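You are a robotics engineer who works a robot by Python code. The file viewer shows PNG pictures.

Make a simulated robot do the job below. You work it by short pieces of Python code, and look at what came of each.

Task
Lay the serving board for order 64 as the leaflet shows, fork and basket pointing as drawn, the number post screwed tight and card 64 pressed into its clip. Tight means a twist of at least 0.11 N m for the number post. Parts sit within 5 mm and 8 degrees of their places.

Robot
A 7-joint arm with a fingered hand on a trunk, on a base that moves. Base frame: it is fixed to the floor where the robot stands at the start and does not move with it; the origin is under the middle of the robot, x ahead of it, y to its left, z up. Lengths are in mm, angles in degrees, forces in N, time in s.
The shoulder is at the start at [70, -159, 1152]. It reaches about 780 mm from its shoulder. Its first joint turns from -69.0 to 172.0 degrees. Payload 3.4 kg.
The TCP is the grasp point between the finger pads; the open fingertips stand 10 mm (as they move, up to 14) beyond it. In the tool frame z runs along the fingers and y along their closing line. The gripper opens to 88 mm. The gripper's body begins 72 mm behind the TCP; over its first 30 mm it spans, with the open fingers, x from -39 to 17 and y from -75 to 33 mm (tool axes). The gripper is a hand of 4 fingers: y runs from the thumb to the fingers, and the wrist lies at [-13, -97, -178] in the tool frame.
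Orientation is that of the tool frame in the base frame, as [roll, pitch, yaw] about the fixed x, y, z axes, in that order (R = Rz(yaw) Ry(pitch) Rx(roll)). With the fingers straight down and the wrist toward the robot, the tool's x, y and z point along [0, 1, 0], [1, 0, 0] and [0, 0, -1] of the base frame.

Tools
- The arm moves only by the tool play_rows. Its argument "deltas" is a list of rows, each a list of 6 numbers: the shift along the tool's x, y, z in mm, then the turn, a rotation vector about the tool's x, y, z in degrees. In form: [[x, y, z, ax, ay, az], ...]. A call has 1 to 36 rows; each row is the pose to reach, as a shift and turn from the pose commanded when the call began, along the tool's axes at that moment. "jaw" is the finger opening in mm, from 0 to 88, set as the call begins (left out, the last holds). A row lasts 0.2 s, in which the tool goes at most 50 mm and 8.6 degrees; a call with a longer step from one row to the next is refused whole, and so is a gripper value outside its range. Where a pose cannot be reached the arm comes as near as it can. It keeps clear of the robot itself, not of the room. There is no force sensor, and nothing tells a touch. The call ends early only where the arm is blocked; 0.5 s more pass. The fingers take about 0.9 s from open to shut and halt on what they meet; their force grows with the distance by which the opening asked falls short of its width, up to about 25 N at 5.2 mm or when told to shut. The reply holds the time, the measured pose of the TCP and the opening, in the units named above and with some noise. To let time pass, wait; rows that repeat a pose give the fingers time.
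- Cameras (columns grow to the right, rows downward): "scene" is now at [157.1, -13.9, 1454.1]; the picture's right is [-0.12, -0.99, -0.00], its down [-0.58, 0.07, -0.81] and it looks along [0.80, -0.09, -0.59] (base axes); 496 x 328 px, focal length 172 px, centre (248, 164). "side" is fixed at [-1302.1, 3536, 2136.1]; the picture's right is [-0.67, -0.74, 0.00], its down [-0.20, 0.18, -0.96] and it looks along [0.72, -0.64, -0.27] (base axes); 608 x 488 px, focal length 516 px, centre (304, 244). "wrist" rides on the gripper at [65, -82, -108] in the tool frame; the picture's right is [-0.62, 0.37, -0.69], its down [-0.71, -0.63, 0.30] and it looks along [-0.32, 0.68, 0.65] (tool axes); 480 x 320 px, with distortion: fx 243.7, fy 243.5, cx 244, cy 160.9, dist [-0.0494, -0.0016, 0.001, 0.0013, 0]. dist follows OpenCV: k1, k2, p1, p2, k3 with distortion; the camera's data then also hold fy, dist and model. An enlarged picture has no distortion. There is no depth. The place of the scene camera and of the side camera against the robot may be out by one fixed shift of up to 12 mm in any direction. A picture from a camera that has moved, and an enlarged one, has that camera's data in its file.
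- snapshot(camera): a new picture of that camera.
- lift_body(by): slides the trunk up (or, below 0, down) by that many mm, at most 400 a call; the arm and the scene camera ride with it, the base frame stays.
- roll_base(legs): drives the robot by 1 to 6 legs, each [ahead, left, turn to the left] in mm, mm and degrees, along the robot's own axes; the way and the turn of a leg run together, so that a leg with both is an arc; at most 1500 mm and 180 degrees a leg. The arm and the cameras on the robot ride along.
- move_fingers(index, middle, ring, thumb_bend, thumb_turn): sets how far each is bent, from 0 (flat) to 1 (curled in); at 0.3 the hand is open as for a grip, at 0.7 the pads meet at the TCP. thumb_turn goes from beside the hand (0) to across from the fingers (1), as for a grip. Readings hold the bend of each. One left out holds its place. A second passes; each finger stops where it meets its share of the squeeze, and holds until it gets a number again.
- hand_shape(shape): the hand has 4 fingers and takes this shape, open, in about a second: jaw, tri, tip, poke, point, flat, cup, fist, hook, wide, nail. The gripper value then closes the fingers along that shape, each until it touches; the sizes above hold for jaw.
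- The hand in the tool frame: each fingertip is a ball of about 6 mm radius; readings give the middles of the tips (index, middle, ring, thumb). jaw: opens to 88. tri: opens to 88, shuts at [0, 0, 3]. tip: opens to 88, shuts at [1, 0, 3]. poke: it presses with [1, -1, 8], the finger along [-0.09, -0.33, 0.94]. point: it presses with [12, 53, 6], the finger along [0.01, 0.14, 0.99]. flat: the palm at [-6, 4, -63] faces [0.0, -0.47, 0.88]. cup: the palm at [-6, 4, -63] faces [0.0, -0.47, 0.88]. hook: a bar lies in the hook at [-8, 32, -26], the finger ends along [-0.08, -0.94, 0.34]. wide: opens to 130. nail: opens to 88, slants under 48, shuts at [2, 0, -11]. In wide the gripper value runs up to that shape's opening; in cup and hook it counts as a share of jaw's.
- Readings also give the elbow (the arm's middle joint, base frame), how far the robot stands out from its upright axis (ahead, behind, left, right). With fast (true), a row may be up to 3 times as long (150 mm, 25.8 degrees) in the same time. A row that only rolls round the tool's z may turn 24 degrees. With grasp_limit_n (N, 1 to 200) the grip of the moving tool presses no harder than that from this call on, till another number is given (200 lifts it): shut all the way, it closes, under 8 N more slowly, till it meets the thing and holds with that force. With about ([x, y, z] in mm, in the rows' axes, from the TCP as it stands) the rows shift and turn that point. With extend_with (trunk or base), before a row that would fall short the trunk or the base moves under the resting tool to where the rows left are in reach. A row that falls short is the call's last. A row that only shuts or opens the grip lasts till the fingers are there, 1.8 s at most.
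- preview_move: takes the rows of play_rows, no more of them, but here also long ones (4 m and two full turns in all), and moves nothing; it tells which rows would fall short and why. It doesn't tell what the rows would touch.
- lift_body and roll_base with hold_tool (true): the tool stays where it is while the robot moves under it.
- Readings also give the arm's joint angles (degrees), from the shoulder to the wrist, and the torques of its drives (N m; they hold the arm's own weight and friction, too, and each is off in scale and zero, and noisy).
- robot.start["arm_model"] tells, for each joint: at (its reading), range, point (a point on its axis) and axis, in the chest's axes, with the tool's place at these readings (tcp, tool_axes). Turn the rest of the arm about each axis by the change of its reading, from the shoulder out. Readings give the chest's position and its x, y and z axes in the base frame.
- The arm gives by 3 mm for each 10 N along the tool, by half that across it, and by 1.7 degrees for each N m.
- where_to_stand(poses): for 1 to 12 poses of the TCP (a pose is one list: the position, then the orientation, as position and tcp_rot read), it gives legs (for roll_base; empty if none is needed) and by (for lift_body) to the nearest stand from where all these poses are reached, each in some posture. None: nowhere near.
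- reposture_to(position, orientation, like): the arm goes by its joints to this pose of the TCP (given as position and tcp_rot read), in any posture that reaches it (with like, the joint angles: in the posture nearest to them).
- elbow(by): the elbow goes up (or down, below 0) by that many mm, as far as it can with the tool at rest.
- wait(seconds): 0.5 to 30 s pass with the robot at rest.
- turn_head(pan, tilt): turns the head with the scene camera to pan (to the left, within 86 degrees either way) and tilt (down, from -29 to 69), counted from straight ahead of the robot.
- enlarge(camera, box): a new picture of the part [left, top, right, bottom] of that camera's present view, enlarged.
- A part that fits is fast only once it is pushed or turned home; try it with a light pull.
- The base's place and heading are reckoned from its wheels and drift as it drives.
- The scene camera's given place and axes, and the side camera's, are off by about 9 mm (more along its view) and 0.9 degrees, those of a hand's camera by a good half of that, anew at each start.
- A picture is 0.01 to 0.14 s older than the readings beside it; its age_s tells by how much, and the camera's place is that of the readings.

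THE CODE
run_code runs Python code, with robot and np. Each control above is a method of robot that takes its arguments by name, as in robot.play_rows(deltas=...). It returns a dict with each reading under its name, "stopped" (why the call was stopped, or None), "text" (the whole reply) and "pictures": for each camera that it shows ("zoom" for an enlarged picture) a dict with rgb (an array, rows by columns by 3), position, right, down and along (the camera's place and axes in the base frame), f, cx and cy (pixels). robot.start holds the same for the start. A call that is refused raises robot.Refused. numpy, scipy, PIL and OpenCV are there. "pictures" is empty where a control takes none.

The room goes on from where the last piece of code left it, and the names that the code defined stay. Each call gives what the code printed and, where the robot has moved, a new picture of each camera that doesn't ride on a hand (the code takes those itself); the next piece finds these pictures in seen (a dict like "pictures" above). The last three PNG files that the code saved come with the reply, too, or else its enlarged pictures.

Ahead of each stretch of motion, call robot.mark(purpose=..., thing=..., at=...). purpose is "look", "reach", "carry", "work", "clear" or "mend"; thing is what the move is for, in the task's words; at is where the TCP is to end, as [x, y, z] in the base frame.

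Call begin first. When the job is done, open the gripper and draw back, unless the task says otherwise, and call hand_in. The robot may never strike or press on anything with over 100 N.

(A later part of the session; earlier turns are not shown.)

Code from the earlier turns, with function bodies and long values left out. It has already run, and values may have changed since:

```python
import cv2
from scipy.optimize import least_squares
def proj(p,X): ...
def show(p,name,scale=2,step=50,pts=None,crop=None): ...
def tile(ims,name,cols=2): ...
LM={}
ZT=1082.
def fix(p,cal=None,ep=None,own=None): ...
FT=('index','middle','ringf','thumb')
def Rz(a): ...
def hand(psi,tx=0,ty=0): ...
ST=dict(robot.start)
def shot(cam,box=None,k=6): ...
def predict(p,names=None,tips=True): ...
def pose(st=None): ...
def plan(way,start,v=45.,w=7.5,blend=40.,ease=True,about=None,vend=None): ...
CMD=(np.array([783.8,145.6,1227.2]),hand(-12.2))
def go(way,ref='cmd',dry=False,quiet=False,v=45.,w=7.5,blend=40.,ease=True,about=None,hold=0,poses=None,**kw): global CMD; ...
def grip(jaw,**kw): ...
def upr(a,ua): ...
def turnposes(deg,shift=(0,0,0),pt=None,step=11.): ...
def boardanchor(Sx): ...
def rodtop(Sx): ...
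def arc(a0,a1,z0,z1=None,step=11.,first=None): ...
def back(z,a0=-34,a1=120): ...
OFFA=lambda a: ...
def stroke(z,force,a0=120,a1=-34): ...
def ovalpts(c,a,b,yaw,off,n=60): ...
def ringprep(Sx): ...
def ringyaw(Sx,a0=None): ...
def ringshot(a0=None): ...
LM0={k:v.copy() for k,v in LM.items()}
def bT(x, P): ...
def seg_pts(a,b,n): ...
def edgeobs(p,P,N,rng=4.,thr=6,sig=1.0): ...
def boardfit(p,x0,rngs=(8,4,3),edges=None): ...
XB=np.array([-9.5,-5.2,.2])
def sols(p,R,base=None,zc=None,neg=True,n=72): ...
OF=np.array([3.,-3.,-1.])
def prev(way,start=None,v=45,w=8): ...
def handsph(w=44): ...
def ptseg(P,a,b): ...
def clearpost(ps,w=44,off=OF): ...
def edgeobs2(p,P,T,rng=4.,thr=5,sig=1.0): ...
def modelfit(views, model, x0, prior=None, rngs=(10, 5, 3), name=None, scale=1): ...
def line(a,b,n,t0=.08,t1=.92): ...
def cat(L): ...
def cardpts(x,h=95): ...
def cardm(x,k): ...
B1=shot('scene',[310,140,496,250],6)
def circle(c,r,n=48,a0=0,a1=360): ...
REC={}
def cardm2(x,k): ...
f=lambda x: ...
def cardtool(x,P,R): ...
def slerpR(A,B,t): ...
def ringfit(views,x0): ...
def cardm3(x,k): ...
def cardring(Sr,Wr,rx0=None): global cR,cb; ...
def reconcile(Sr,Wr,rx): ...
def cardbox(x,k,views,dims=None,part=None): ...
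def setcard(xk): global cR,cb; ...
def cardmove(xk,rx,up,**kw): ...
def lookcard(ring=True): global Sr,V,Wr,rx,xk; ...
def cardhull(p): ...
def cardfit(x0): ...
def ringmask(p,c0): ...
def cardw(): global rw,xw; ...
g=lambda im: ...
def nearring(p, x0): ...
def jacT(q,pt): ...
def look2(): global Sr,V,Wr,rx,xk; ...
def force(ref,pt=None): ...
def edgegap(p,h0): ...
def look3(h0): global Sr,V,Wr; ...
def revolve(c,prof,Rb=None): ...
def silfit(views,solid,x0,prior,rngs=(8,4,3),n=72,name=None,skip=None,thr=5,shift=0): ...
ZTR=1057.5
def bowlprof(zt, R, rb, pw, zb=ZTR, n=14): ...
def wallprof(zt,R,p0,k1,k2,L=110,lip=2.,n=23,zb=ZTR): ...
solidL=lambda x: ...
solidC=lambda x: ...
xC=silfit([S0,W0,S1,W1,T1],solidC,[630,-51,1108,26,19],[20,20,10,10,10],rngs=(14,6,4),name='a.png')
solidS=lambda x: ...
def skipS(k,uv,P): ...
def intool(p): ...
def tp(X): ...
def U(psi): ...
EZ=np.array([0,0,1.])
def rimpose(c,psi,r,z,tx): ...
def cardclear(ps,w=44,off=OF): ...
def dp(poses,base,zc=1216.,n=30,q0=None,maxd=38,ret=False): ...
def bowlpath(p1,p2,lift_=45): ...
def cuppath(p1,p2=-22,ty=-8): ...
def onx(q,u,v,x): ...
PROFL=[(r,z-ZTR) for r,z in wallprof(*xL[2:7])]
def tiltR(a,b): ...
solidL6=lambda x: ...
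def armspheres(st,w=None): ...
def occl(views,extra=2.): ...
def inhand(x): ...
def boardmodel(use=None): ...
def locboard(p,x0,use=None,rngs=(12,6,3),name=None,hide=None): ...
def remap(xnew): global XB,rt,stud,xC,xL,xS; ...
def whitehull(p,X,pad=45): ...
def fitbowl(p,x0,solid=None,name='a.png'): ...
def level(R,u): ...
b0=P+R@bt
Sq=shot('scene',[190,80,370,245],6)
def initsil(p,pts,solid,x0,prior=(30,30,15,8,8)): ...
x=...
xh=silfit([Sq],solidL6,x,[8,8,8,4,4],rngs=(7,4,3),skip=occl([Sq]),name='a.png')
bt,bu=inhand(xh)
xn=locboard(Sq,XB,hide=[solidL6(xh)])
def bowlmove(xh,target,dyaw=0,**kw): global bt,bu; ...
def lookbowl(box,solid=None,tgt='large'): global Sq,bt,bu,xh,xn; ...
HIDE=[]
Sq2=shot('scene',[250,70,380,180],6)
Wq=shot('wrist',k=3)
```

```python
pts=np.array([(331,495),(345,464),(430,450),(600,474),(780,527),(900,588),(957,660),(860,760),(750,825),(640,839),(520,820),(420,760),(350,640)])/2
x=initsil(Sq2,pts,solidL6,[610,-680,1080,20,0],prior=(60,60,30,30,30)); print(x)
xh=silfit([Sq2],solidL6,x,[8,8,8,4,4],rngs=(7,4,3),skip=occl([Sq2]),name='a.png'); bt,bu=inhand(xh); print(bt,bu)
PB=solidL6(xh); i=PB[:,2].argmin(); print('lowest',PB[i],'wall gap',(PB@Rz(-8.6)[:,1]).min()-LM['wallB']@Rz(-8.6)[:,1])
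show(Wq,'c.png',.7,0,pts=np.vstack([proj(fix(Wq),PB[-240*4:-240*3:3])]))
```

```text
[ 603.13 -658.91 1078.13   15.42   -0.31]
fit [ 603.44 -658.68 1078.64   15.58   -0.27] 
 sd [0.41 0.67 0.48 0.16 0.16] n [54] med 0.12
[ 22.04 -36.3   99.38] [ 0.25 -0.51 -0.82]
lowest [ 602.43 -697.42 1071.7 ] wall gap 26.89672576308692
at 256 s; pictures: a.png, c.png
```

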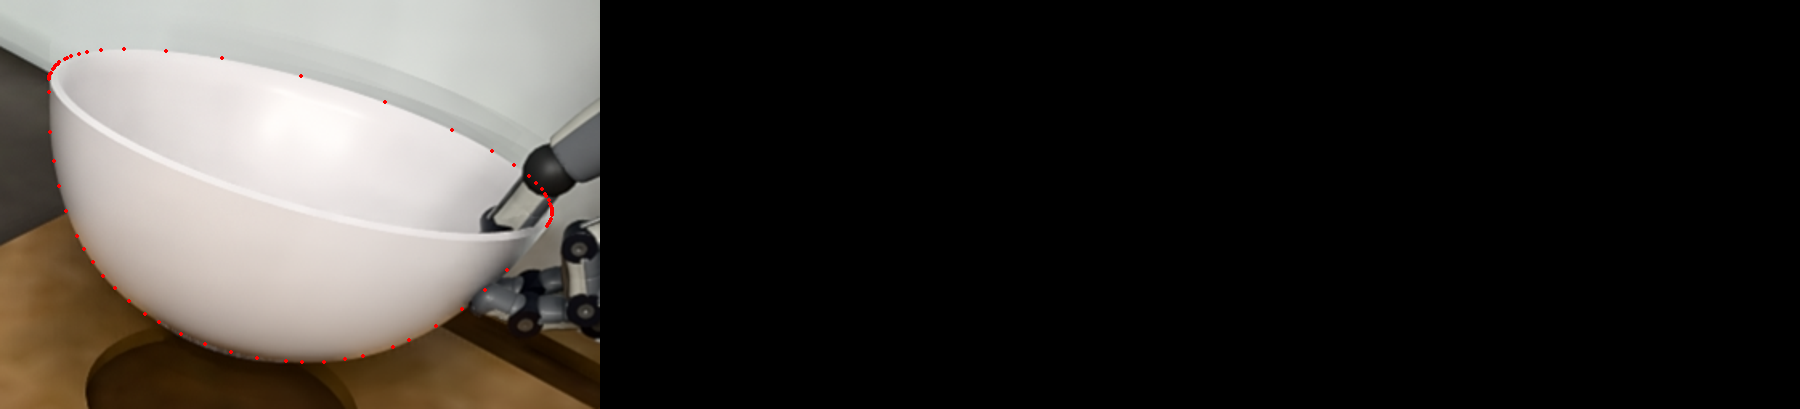

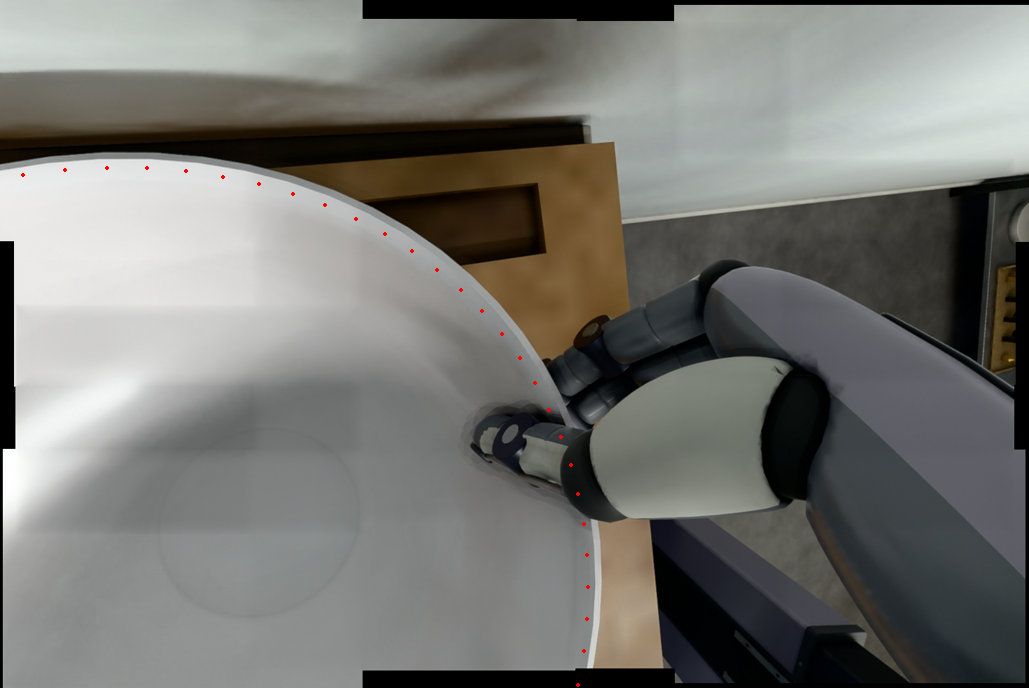

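```python
robot.mark(purpose='mend',thing='large bowl',at=[500,-655,1137])
go(None,poses=[CMD]+plan([(CMD[0]+[-12,20,5],CMD[1])],CMD,v=6),jaw=0,grasp_limit_n=14)
Sq2=shot('scene',[250,70,380,180],6); show(Sq2,'b.png',1.5,50)
```

```text
{'time': 258.5, 'position': [500.7, -654.9, 1135.8], 'tcp_rot': [-142.0, -0.8, -66.7], 'width': 2.5, 'bend': [0.69, 0.68, 1.0, 0.71, 1.0], 'fingertips': [[8.8, 6.8, 2.4], [-6.0, 9.6, 3.1], [-21.6, -3.4, -54.9], [-3.4, -6.5, 2.8]], 'joint angles': [129.2, 53.3, 40.6, 50.7, -62.4, -91.0, 114.4], 'joint torques': [10.53, -8.6, 5.93, -2.25, 0.51, 0.37, 0.0], 'elbow': [266.3, -434.2, 1312.2], 'chest position': [260.0, -3.1, 1213.8], 'robot x, y, heading': [257.4, 1.8, -30.2]}
meas-cmd [ 1.39 -3.53 -0.9 ] [-0.21  0.33 -0.14]
at 259 s; pictures: scene, side, b.png
```

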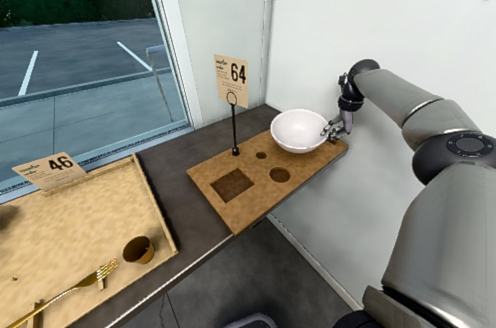

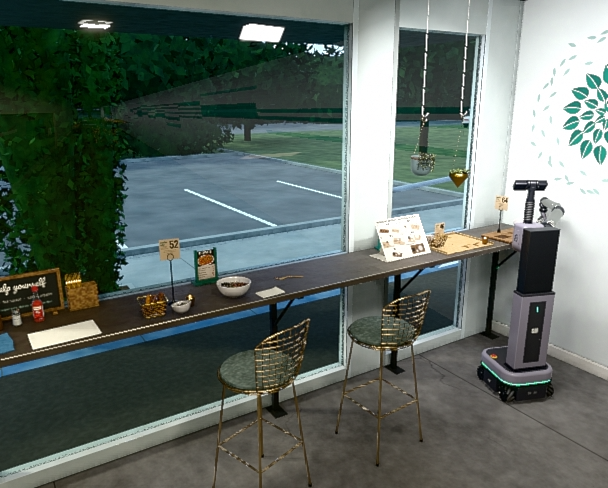

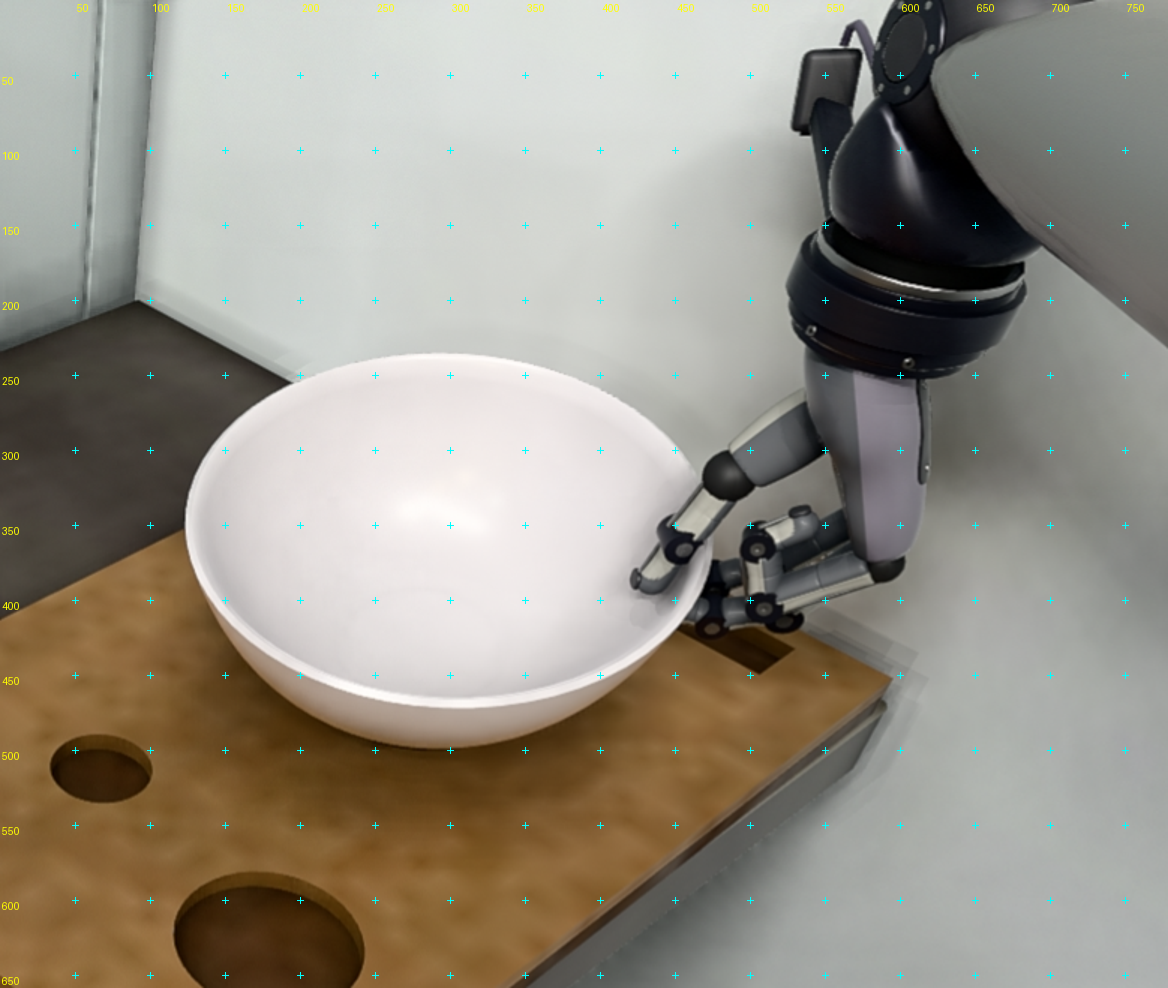

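```python
pts=np.array([(186,520),(215,437),(300,381),(440,353),(560,376),(660,433),(712,550),(660,650),(560,722),(440,747),(320,715),(240,652)])/1.5
x=initsil(Sq2,pts,solidL6,[575,-610,1075,-5,0],prior=(60,60,30,30,30)); print(x)
xh=silfit([Sq2],solidL6,x,[8,8,8,4,4],rngs=(7,4,3),skip=occl([Sq2]),name='a.png'); bt,bu=inhand(xh); print(bt,bu)
xn=locboard(Sq2,XB,hide=[solidL6(xh)],rngs=(6,3)); t=bT(xn,LM0['large'])[0]; print('recess',t,'off',xh[:3]-t)
def gapto(PB,t,r,depth=8.):
    d=np.linalg.norm(PB[:,:2]-t[:2],axis=1); g_=PB[:,2]-np.where(d<r,ZT-depth,ZT); i=g_.argmin(); print('gap',g_[i].round(1),'at',PB[i],'r',d[i].round(1))
gapto(solidL6(xh),t,53.55)
```

```text
[ 582.   -626.09 1073.85   -9.84   -1.6 ]
fit [ 581.42 -627.65 1073.63  -11.07   -0.74] 
 sd [0.41 0.78 0.46 0.19 0.16] n [58] med 0.14
[  6.03 -28.59 101.34] [-0.17 -0.66 -0.74]
fit [-11.82  -7.8   -0.35] sd [0.11 0.13 0.06] n [41] med 0.1
recess [ 582.09 -621.29 1070.75] off [-0.67 -6.35  2.89]
gap 5.3 at [ 550.18 -578.26 1076.08] r 53.6
at 259 s; pictures: a.png
```

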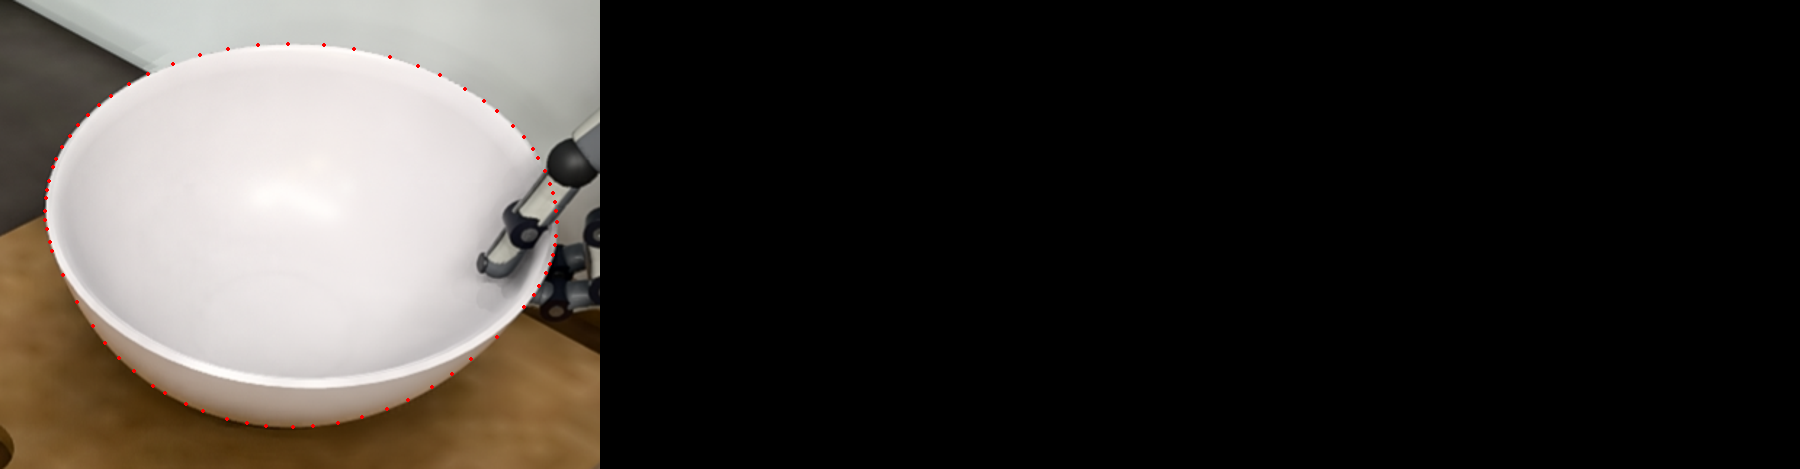

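```python
DEP={}
for n in REC:
    c=LM[n]; q=fix(B1); a=np.degrees(np.arctan2(*(c-q['position'])[1::-1]))
    x=modelfit([B1],lambda x,k:circle([c[0],c[1],ZT-x[0]],REC[n][2],16,a-45,a+45),[8.],rngs=(4,3)); DEP[n]=x[0]
print(DEP)
bowlmove(xh,np.r_[t[:2],ZT-DEP['large']+.8],v=3,w=2.)
t=lookbowl([250,70,380,180]); gapto(solidL6(xh),t,53.55)
```

```text
fit [8.04] sd [0.11] n [16] med 0.11
fit [8.04] sd [0.11] n [16] med 0.05
fit [7.85] sd [0.12] n [16] med 0.04
{'large': np.float64(8.044064591885185), 'small': np.float64(8.041808329814348), 'cup': np.float64(7.848858632149529)}
move [  0.67   6.35 -10.13]
{'time': 260.6, 'position': [501.2, -658.4, 1121.4], 'tcp_rot': [-138.1, 9.1, -66.7], 'width': 2.6, 'bend': [0.68, 0.67, 1.0, 0.72, 1.0], 'fingertips': [[9.5, 8.7, 2.8], [-6.0, 9.6, 3.1], [-21.6, -3.4, -54.9], [-1.0, -5.2, 1.8]], 'joint angles': [107.4, 39.2, 46.5, 10.3, -50.3, -106.3, 96.1], 'joint torques': [11.7, -3.49, 2.48, -2.46, 0.79, 0.03, -0.1], 'elbow': [353.1, -427.9, 1266.9], 'chest position': [259.3, -3.3, 1215.0], 'robot x, y, heading': [257.4, 1.8, -30.2]}
meas-cmd [ 0.47 -1.97  0.27] [-0.66 -0.02 -0.4 ]
fit [ 582.47 -624.51 1062.66    0.99    1.07] 
 sd [0.35 0.64 0.44 0.15 0.15] n [58] med 0.16
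fit [-11.79  -7.77  -0.31] sd [0.13 0.14 0.11] n [38] med 0.14
in tool [ 10.3  -26.91 101.86] [-0.14 -0.67 -0.73] off recess [ 0.26 -3.23 -8.09]
gap 0.2 at [ 621.04 -661.11 1070.93] r 55.6
at 261 s; pictures: scene, side, a.png
```

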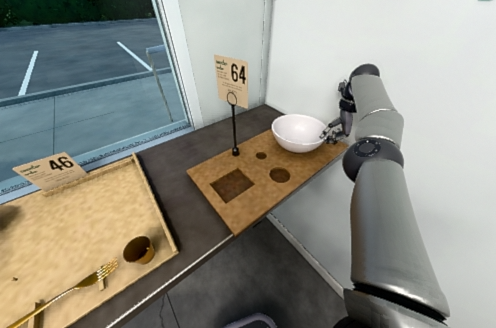

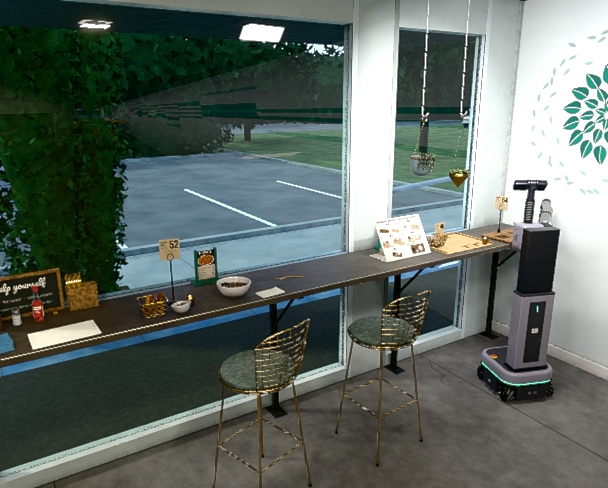

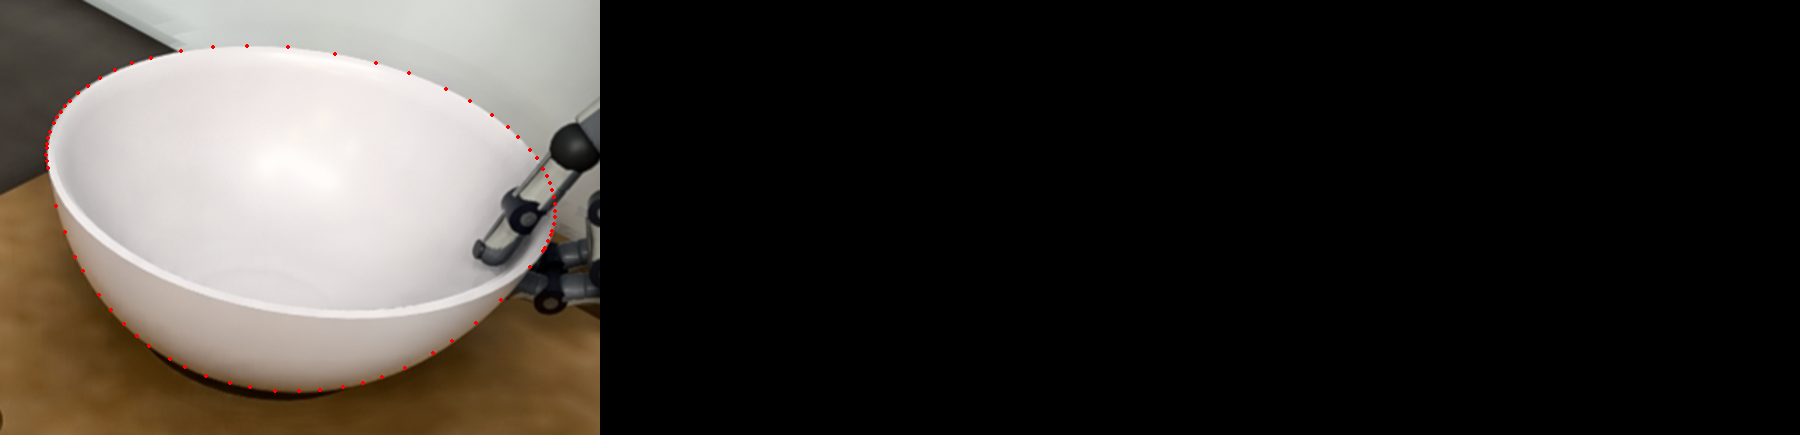

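```python
robot.mark(purpose='carry',thing='large bowl',at=[501,-655,1121])
c0=CMD[0].copy(); d=np.array([-.3,3.4,0])
go(None,poses=[(c0+d*k+[0,0,z],CMD[1]) for k,z in((.2,1.5),(.7,2),(1,1),(1,-1))])
t=lookbowl([250,70,380,180]); gapto(solidL6(xh),t,53.55)
```

```text
{'time': 262.1, 'position': [498.9, -656.3, 1122.5], 'tcp_rot': [-137.9, 8.8, -66.6], 'width': 3.5, 'bend': [0.7, 0.7, 1.0, 0.71, 1.0], 'fingertips': [[6.3, 8.0, 2.3], [-11.3, 6.2, 1.9], [-21.6, -3.4, -54.9], [0.1, -5.0, 2.2]], 'joint angles': [113.4, 44.4, 44.6, 23.7, -51.0, -101.9, 101.4], 'joint torques': [9.81, -6.38, 3.52, -2.63, 0.7, 0.16, -0.08], 'elbow': [324.3, -430.4, 1279.6], 'chest position': [259.0, -2.6, 1216.9], 'robot x, y, heading': [257.4, 1.8, -30.2]}
meas-cmd [-1.53 -3.27  2.37] [-0.85 -0.32 -0.33]
fit [ 583.34 -621.13 1065.76    6.68    1.55] 
 sd [0.47 0.76 0.57 0.16 0.16] n [55] med 0.12
fit [-11.55  -7.88  -0.26] sd [0.11 0.13 0.09] n [47] med 0.1
in tool [  9.93 -30.4  102.78] [-0.04 -0.65 -0.76] off recess [ 0.8   0.27 -4.99]
gap -1.8 at [ 595.87 -673.36 1069.  ] r 53.6
at 262 s; pictures: scene, side, a.png
```

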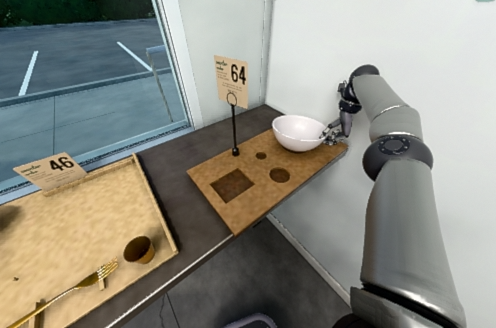

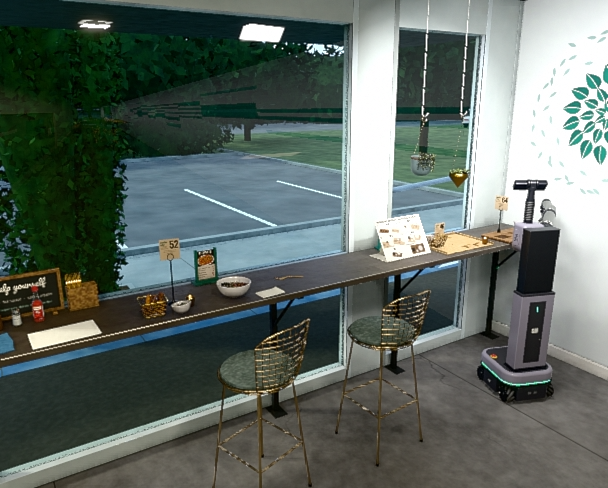

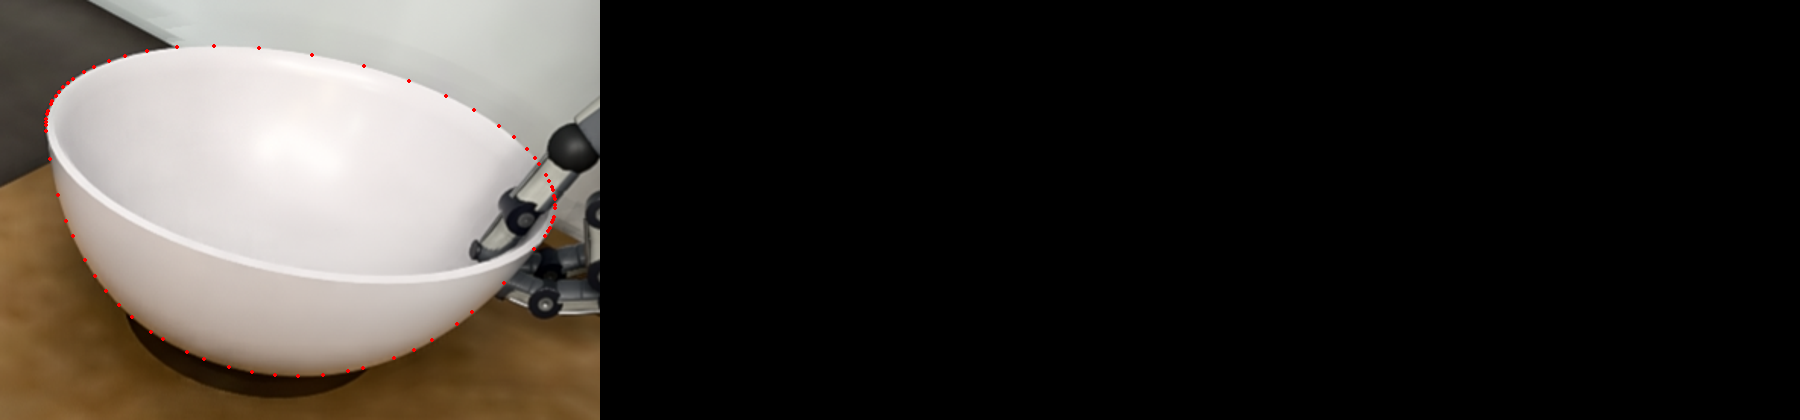

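```python
robot.mark(purpose='clear',thing='large bowl',at=[499,-656,1122])
grip(36)
Sq=shot('scene',[250,70,380,180],6); xh=silfit([Sq],solidL6,[582,-621,1062.7,1,0],[8,8,8,4,4],rngs=(14,8,5,3),skip=occl([Sq]),name='a.png')
xn=locboard(Sq,XB,hide=[solidL6(xh)],rngs=(6,3)); t=bT(xn,LM0['large'])[0]; print('off',xh[:3]-t)
x2=silfit([Sq],lambda x:solidL6([x[0],x[1],ZT-8,0,0]),xh[:2],[8,8],rngs=(5,3),skip=occl([Sq])); print('if flat on the floor',x2-t[:2])
```

```text
{'time': 264.3, 'position': [500.4, -653.6, 1121.4], 'tcp_rot': [-138.1, 8.9, -66.6], 'width': 35.3, 'bend': [0.54, 0.54, 0.95, 0.54, 1.0], 'fingertips': [[6.6, 22.9, 3.4], [-7.3, 24.3, 3.3], [-21.2, -6.0, -46.2], [-0.1, -24.8, 3.0]], 'joint angles': [113.5, 44.5, 44.4, 24.3, -51.0, -101.7, 101.6], 'joint torques': [8.63, -5.56, 2.83, -2.13, 0.13, -0.09, -0.1], 'elbow': [322.9, -433.3, 1286.4], 'chest position': [259.1, -2.3, 1216.9], 'robot x, y, heading': [257.4, 1.8, -30.2]}
meas-cmd [-0.03 -0.57  1.27] [-0.84 -0.1  -0.3 ]
fit [ 582.76 -621.37 1061.79    0.43    0.15] 
 sd [0.24 0.5  0.32 0.14 0.12] n [67] med 0.1
fit [-11.33  -7.94  -0.21] sd [0.13 0.14 0.11] n [38] med 0.15
off [-0.1   0.11 -8.96]
fit [ 582.53 -620.88] 
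 sd [0.11 0.16] n [66] med 0.43
if flat on the floor [-0.33  0.6 ]
at 264 s; pictures: scene, side, a.png
```

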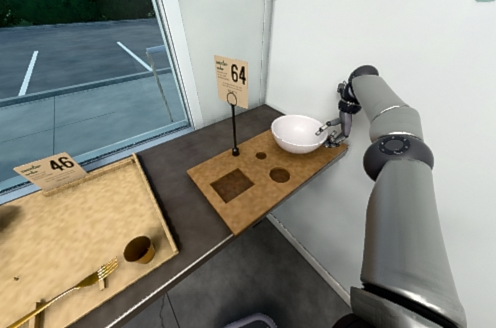

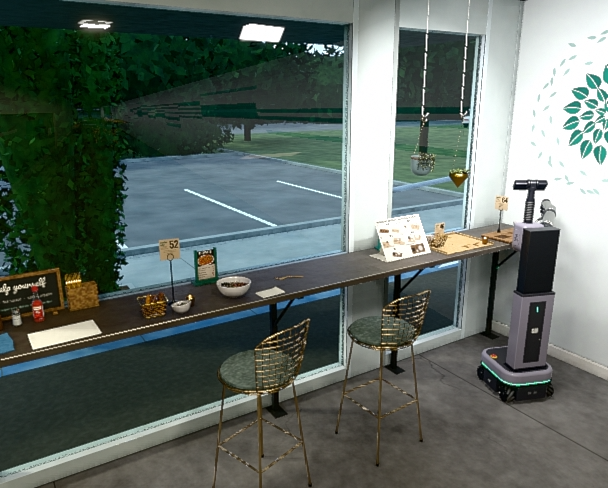

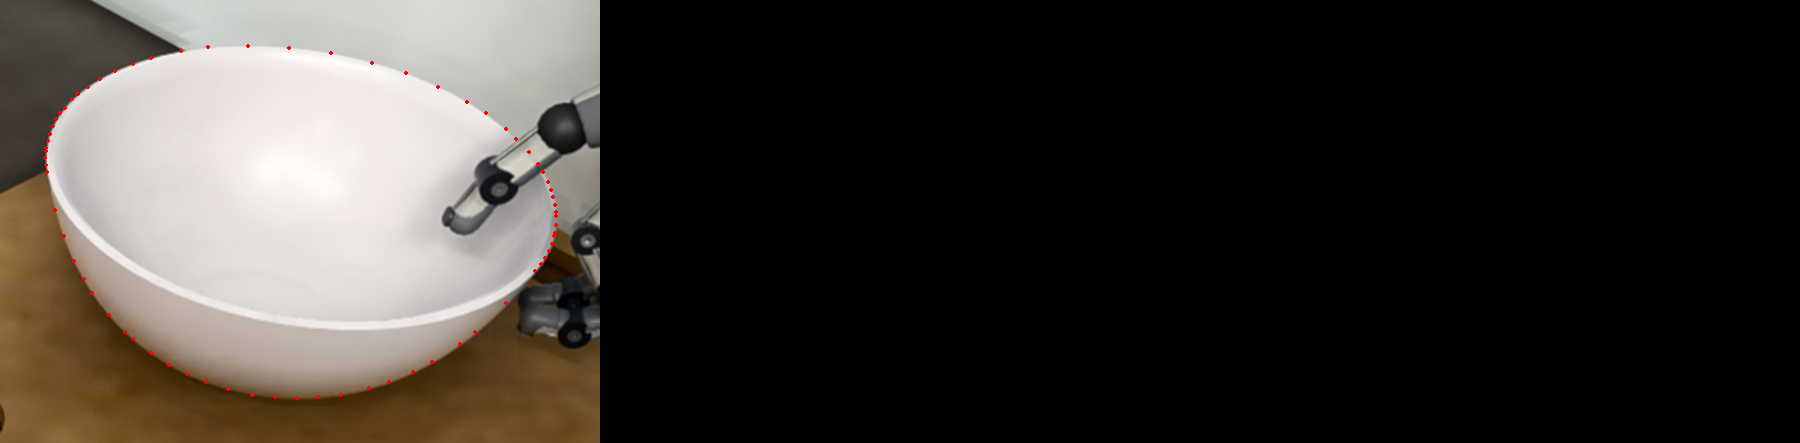

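```python
XL_placed=np.array([xh[0],xh[1],ZT-8,0,0.]); HIDE=[solidL6(XL_placed)]
Sc=shot('scene',[100,215,190,285],6); CUPD=xC[2:].copy()
xc2=silfit([Sc],lambda x:solidC(np.r_[x[:2],CUPD]),xC[:2],[9,9],rngs=(10,5,3)); print(xC[:2])
def bowlclear(ps,x,R_=97.8,H=81.2,w=36,off=OF,prof=None):
    prof=np.array(prof or PROFL); S=handsph(w); out=[]
    for p,R in ps:
        P=S[:,:3]@R.T+p+off-x[:3]; rz=np.c_[np.linalg.norm(P[:,:2],axis=1),P[:,2]]; d=np.linalg.norm(rz[:,None]-(prof-[2,0])[None],axis=2).min(1)-2-S[:,3]; out.append(round(d.min()))
    return out
ps_=-156.6; wd=np.sin(np.radians(17))*U(ps_)+np.cos(np.radians(17))*EZ
cg=np.r_[xc2,1098.]; Rcup=hand(-22)
way=[(CMD[0]+56*wd+[0,8,0],slerpR(CMD[1],hand(-152,36),.7)),(np.array([505,-540,1185.]),hand(-125,28)),(np.array([560,-300,1175.]),hand(-70,12)),(cg+[-4,-20,58]-OF,Rcup),(cg+[0,0,42]-OF,Rcup)]
ps=plan(way,CMD,42,7.8,22); print(cardclear(ps,60)); print(bowlclear(ps,XL_placed,w=50,off=np.array([0,-1,1]))[:8])
r=go(None,poses=ps+plan([(cg-OF,Rcup)],ps[-1]),dry=True)
```

```text
fit [628.72 -55.62] 
 sd [0.06 0.04] n [67] med 0.23
[628.76 -55.44]
[262, 249, 223, 193, 163, 125, 85, 52, 43, 63, 98, 95, 106, 126, 153, 185, 220, 258, 294, 331, 343]
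[17, 16, 11, 9, 13, 17, 24, 38]
22 rows; every row is in reach
fingertips at the last pose, as now bent (base frame): [[652.0, -57.0, 1087.0], [647.0, -70.0, 1087.0], [614.0, -71.0, 1136.0], [605.0, -45.0, 1087.0]]
at 264 s; pictures: scene, side, 1911_zoom.png, 1912_zoom.png, 1913_zoom.png
```

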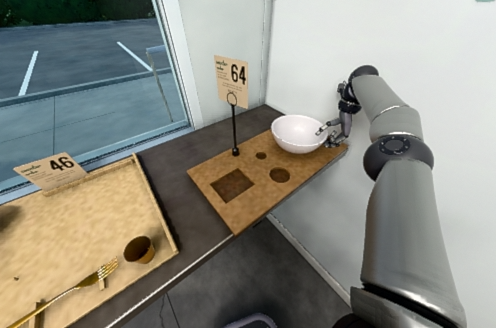

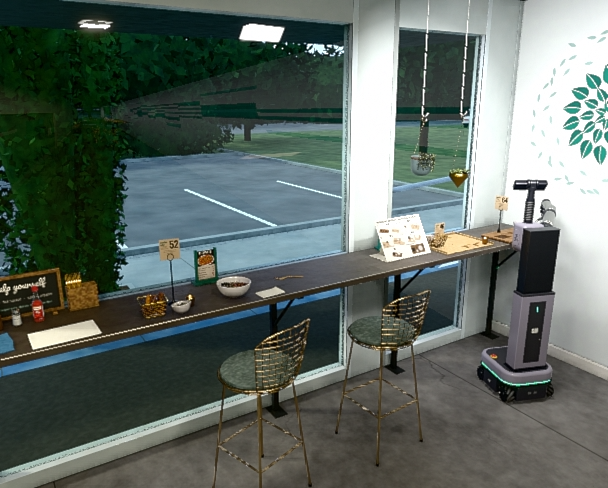

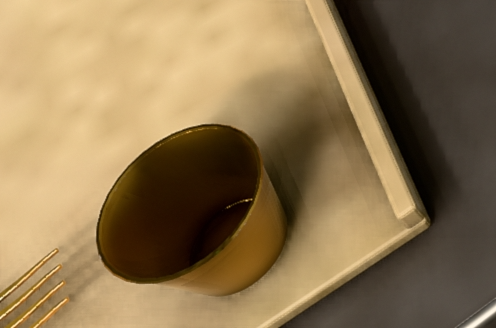

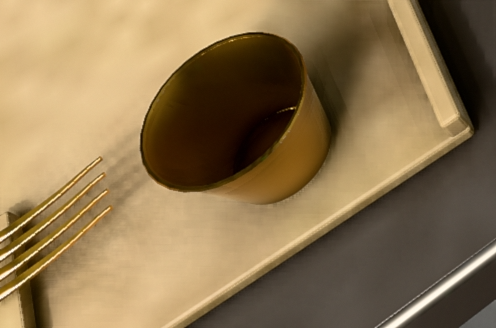

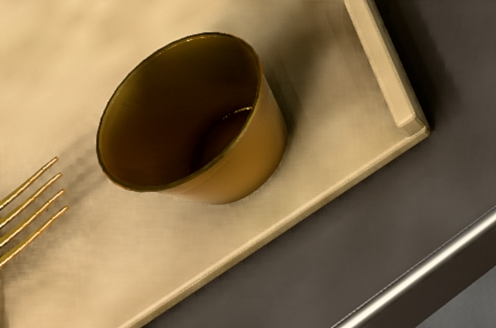

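```python
b=bowlclear(ps,XL_placed,w=72,off=np.array([0,-1,1])); print(b[:8]); assert min(b)>6
robot.mark(purpose='reach',thing='brass cup',at=cg.round().tolist())
go(None,poses=ps,jaw=72)
Wc=shot('wrist',k=3); Sc=shot('scene',[80,170,200,290],6)
PC=solidC(np.r_[xc2,CUPD])[-240:][::8]
show(Wc,'a.png',1,100,pts=np.vstack([proj(fix(Wc),PC),list(predict(Wc,list(FT)).values())])); show(Sc,'b.png',1,0,pts=np.vstack([proj(fix(Sc),PC),list(predict(Sc,list(FT)).values())]))
```

```text
[27, 24, 14, 8, 9, 12, 18, 31]
{'time': 269.6, 'position': [626.1, -54.9, 1131.1], 'tcp_rot': [179.5, 1.0, 67.6], 'width': 72.3, 'bend': [0.38, 0.38, 0.95, 0.37, 0.98], 'fingertips': [[8.2, 40.7, 3.2], [-7.3, 42.1, 2.7], [-21.2, -6.0, -46.2], [-0.2, -42.6, 3.1]], 'joint angles': [142.2, 3.8, 73.7, 118.8, -85.4, -65.8, 105.4], 'joint torques': [5.21, 5.6, 3.62, -2.96, -0.49, 0.02, -0.07], 'elbow': [396.9, -255.3, 1433.8], 'chest position': [260.0, 0.2, 1216.6], 'robot x, y, heading': [257.4, 1.8, -30.2]}
meas-cmd [ 0.38 -2.28 -9.9 ] [-1.11 -0.09 -0.4 ]
at 270 s; pictures: scene, side, a.png, b.png
```

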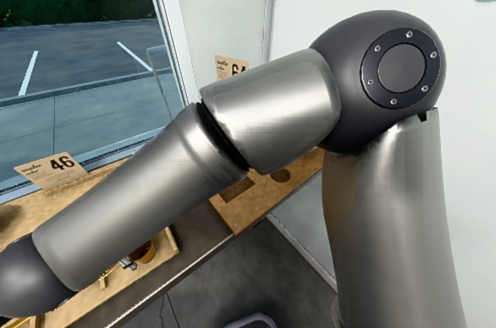

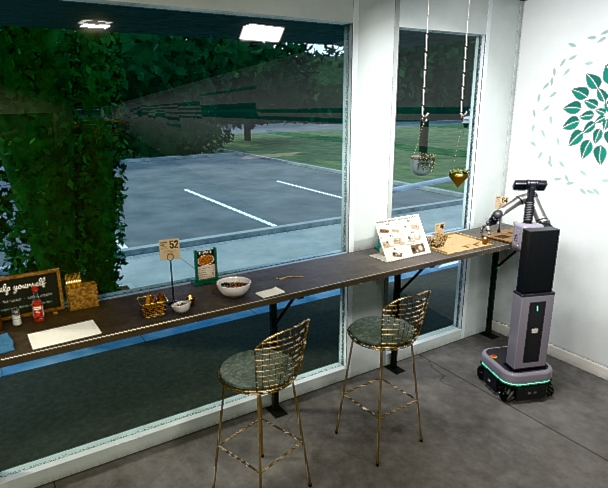

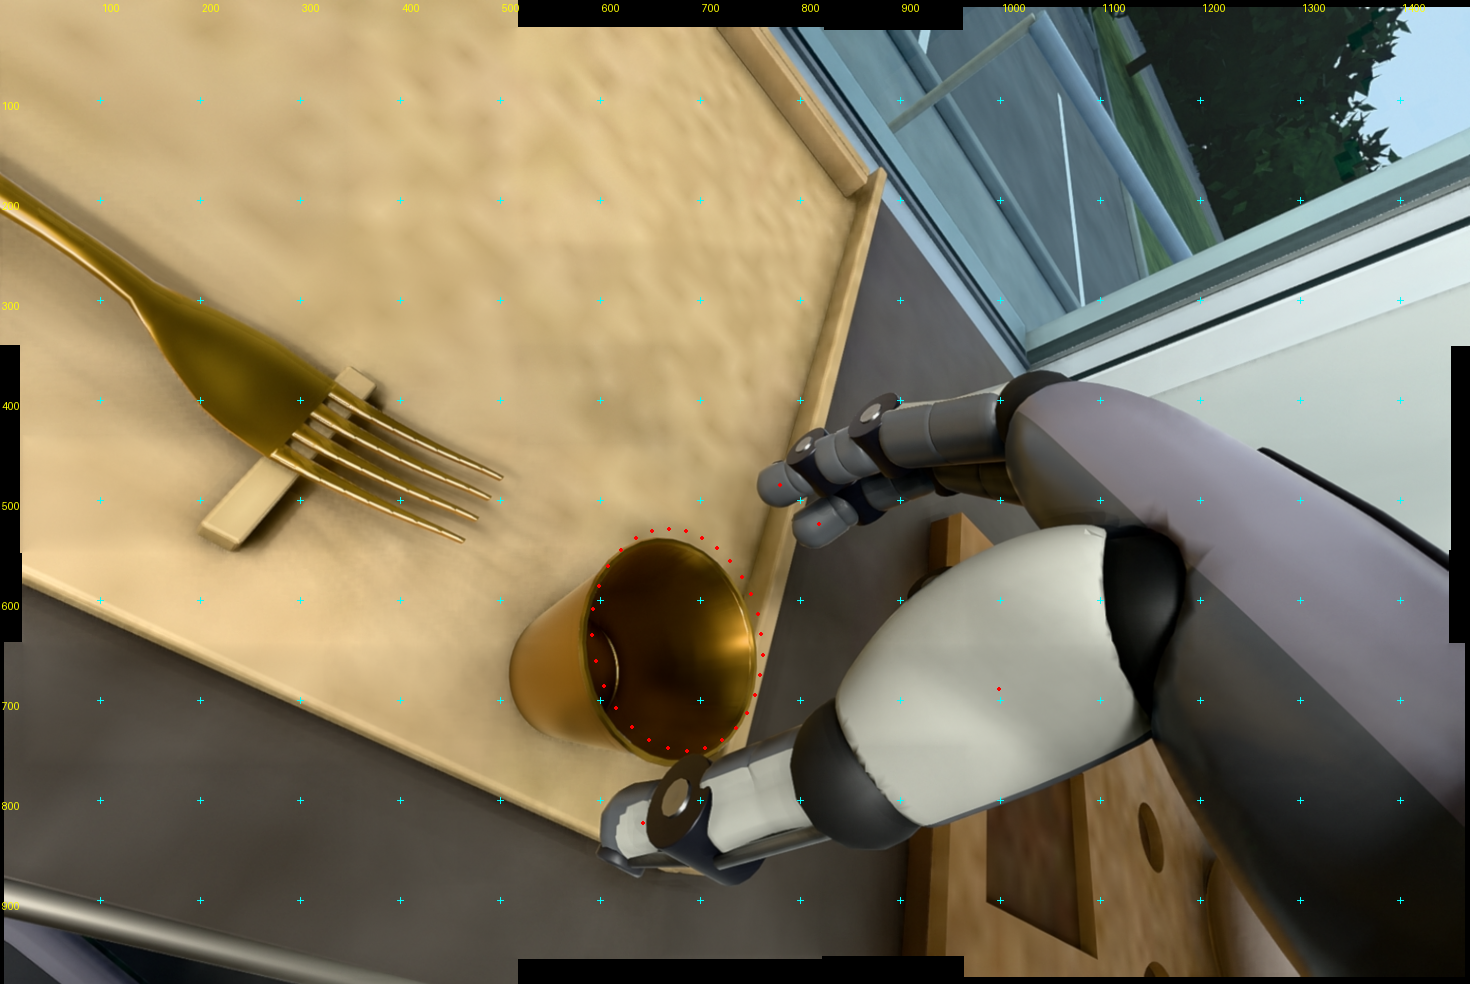

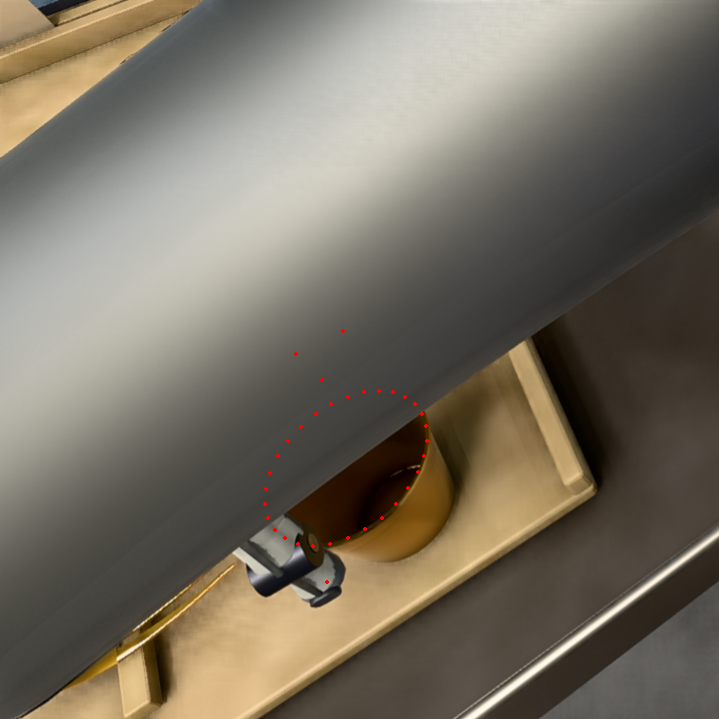

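```python
CMD=pose(); OF=np.zeros(3)
PROFC=[(CUPD[2]-1,0),(CUPD[2],1),(CUPD[1],CUPD[0]-ZTR-.7),(CUPD[1]-.7,CUPD[0]-ZTR)]
solidC6=lambda x:revolve(x[:3],PROFC,tiltR(x[3],x[4]))
def nothumb(k,uv,X): return uv[1]>745 and uv[0]>630
a=silfit([Wc],lambda x:solidC6([*x,0,0]),[*xc2,ZTR],[9,9,9],rngs=(20,10,5,3),skip=nothumb,name='a.png')
b=silfit([Wc],lambda x:solidC6([*x,ZTR,0,0]),a[:2],[9,9],rngs=(8,5,3),skip=nothumb)
P,R=pose(); print('cup from TCP',R.T@(a+[0,0,40.5]-P),R.T@(np.r_[b,1098]-P),R.T@(cg-P))
```

```text
fit [ 626.14  -55.26 1055.82] 
 sd [0.09 0.12 0.18] n [57] med 0.46
fit [625.37 -54.71] 
 sd [0.06 0.08] n [46] med 0.46
cup from TCP [ 0.29 -0.13 34.78] [ 0.47 -1.04 33.09] [ 0.91  2.4  33.11]
at 270 s; pictures: a.png
```

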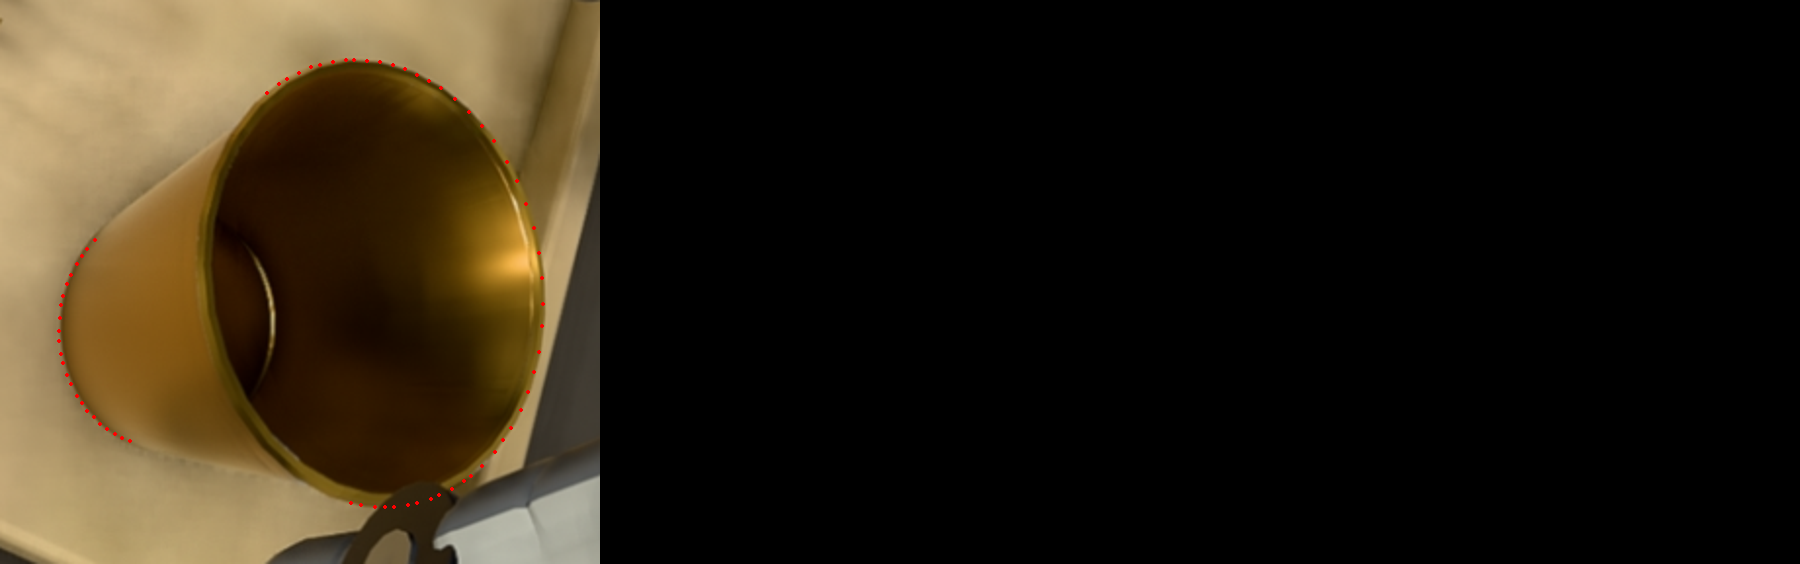

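```python
cg=np.array([626.8,-55.3,1098.5])
go([(cg,Rcup)],v=18)
grip(0,grasp_limit_n=9); ft=np.array(ST['fingertips'])
Wc1=shot('wrist',[130,100,330,300],4)
assert abs(ft[3,0])<2.5 and abs(ft[0,1]-ft[1,1])<3
robot.mark(purpose='carry',thing='brass cup',at=[639,-484,1104])
go([(CMD[0]+[0,0,30],CMD[1])],v=14)
Wc2=shot('wrist',[130,100,330,300],4); tile([show(Wc1,None,1,0),show(Wc2,None,1,100)],'a.png',2)
```

```text
{'time': 270.8, 'position': [628.7, -55.1, 1098.6], 'tcp_rot': [-179.9, -0.3, 68.1], 'width': 72.3, 'bend': [0.38, 0.38, 0.95, 0.37, 0.98], 'fingertips': [[8.2, 40.7, 3.2], [-7.3, 42.1, 2.7], [-21.2, -6.0, -46.2], [-0.2, -42.6, 3.1]], 'joint angles': [139.5, 2.3, 70.5, 120.9, -90.9, -62.5, 110.5], 'joint torques': [5.44, 5.55, 3.68, -2.35, -0.47, 0.01, 0.05], 'elbow': [410.4, -253.2, 1423.0], 'chest position': [260.1, 0.2, 1216.3], 'robot x, y, heading': [257.4, 1.8, -30.2]}
meas-cmd [1.9 0.2 0.1] [ 0.32 -0.02  0.1 ]
{'time': 272.7, 'position': [628.7, -55.4, 1098.5], 'tcp_rot': [-179.9, -0.5, 68.1], 'width': 40.1, 'bend': [0.53, 0.53, 0.97, 0.52, 1.0], 'fingertips': [[6.6, 23.4, 2.7], [-7.2, 25.8, 2.4], [-21.0, -6.1, -49.0], [-0.2, -29.3, 2.5]], 'joint angles': [139.5, 2.3, 70.5, 120.9, -91.0, -62.4, 110.5], 'joint torques': [5.74, 4.67, 3.94, -2.61, -0.42, -0.06, 0.01], 'elbow': [410.4, -253.2, 1423.0], 'chest position': [260.1, 0.2, 1216.3], 'robot x, y, heading': [257.4, 1.8, -30.2]}
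meas-cmd [ 1.9 -0.1  0. ] [ 0.5  -0.09  0.1 ]
{'time': 273.9, 'position': [628.4, -54.8, 1129.4], 'tcp_rot': [-179.9, -0.5, 68.2], 'width': 39.0, 'bend': [0.54, 0.54, 1.0, 0.52, 1.0], 'fingertips': [[8.5, 23.3, 4.5], [-6.7, 24.0, 2.8], [-20.9, -4.7, -55.1], [-0.2, -29.3, 2.5]], 'joint angles': [141.8, 4.6, 73.1, 119.4, -86.1, -64.2, 105.5], 'joint torques': [6.02, 5.51, 4.2, -3.09, -0.32, -0.1, -0.07], 'elbow': [398.5, -259.3, 1428.0], 'chest position': [260.0, 0.1, 1216.3], 'robot x, y, heading': [257.4, 1.8, -30.2]}
meas-cmd [1.6 0.5 0.9] [ 0.5  -0.09  0.2 ]
at 274 s; pictures: scene, side, a.png
```

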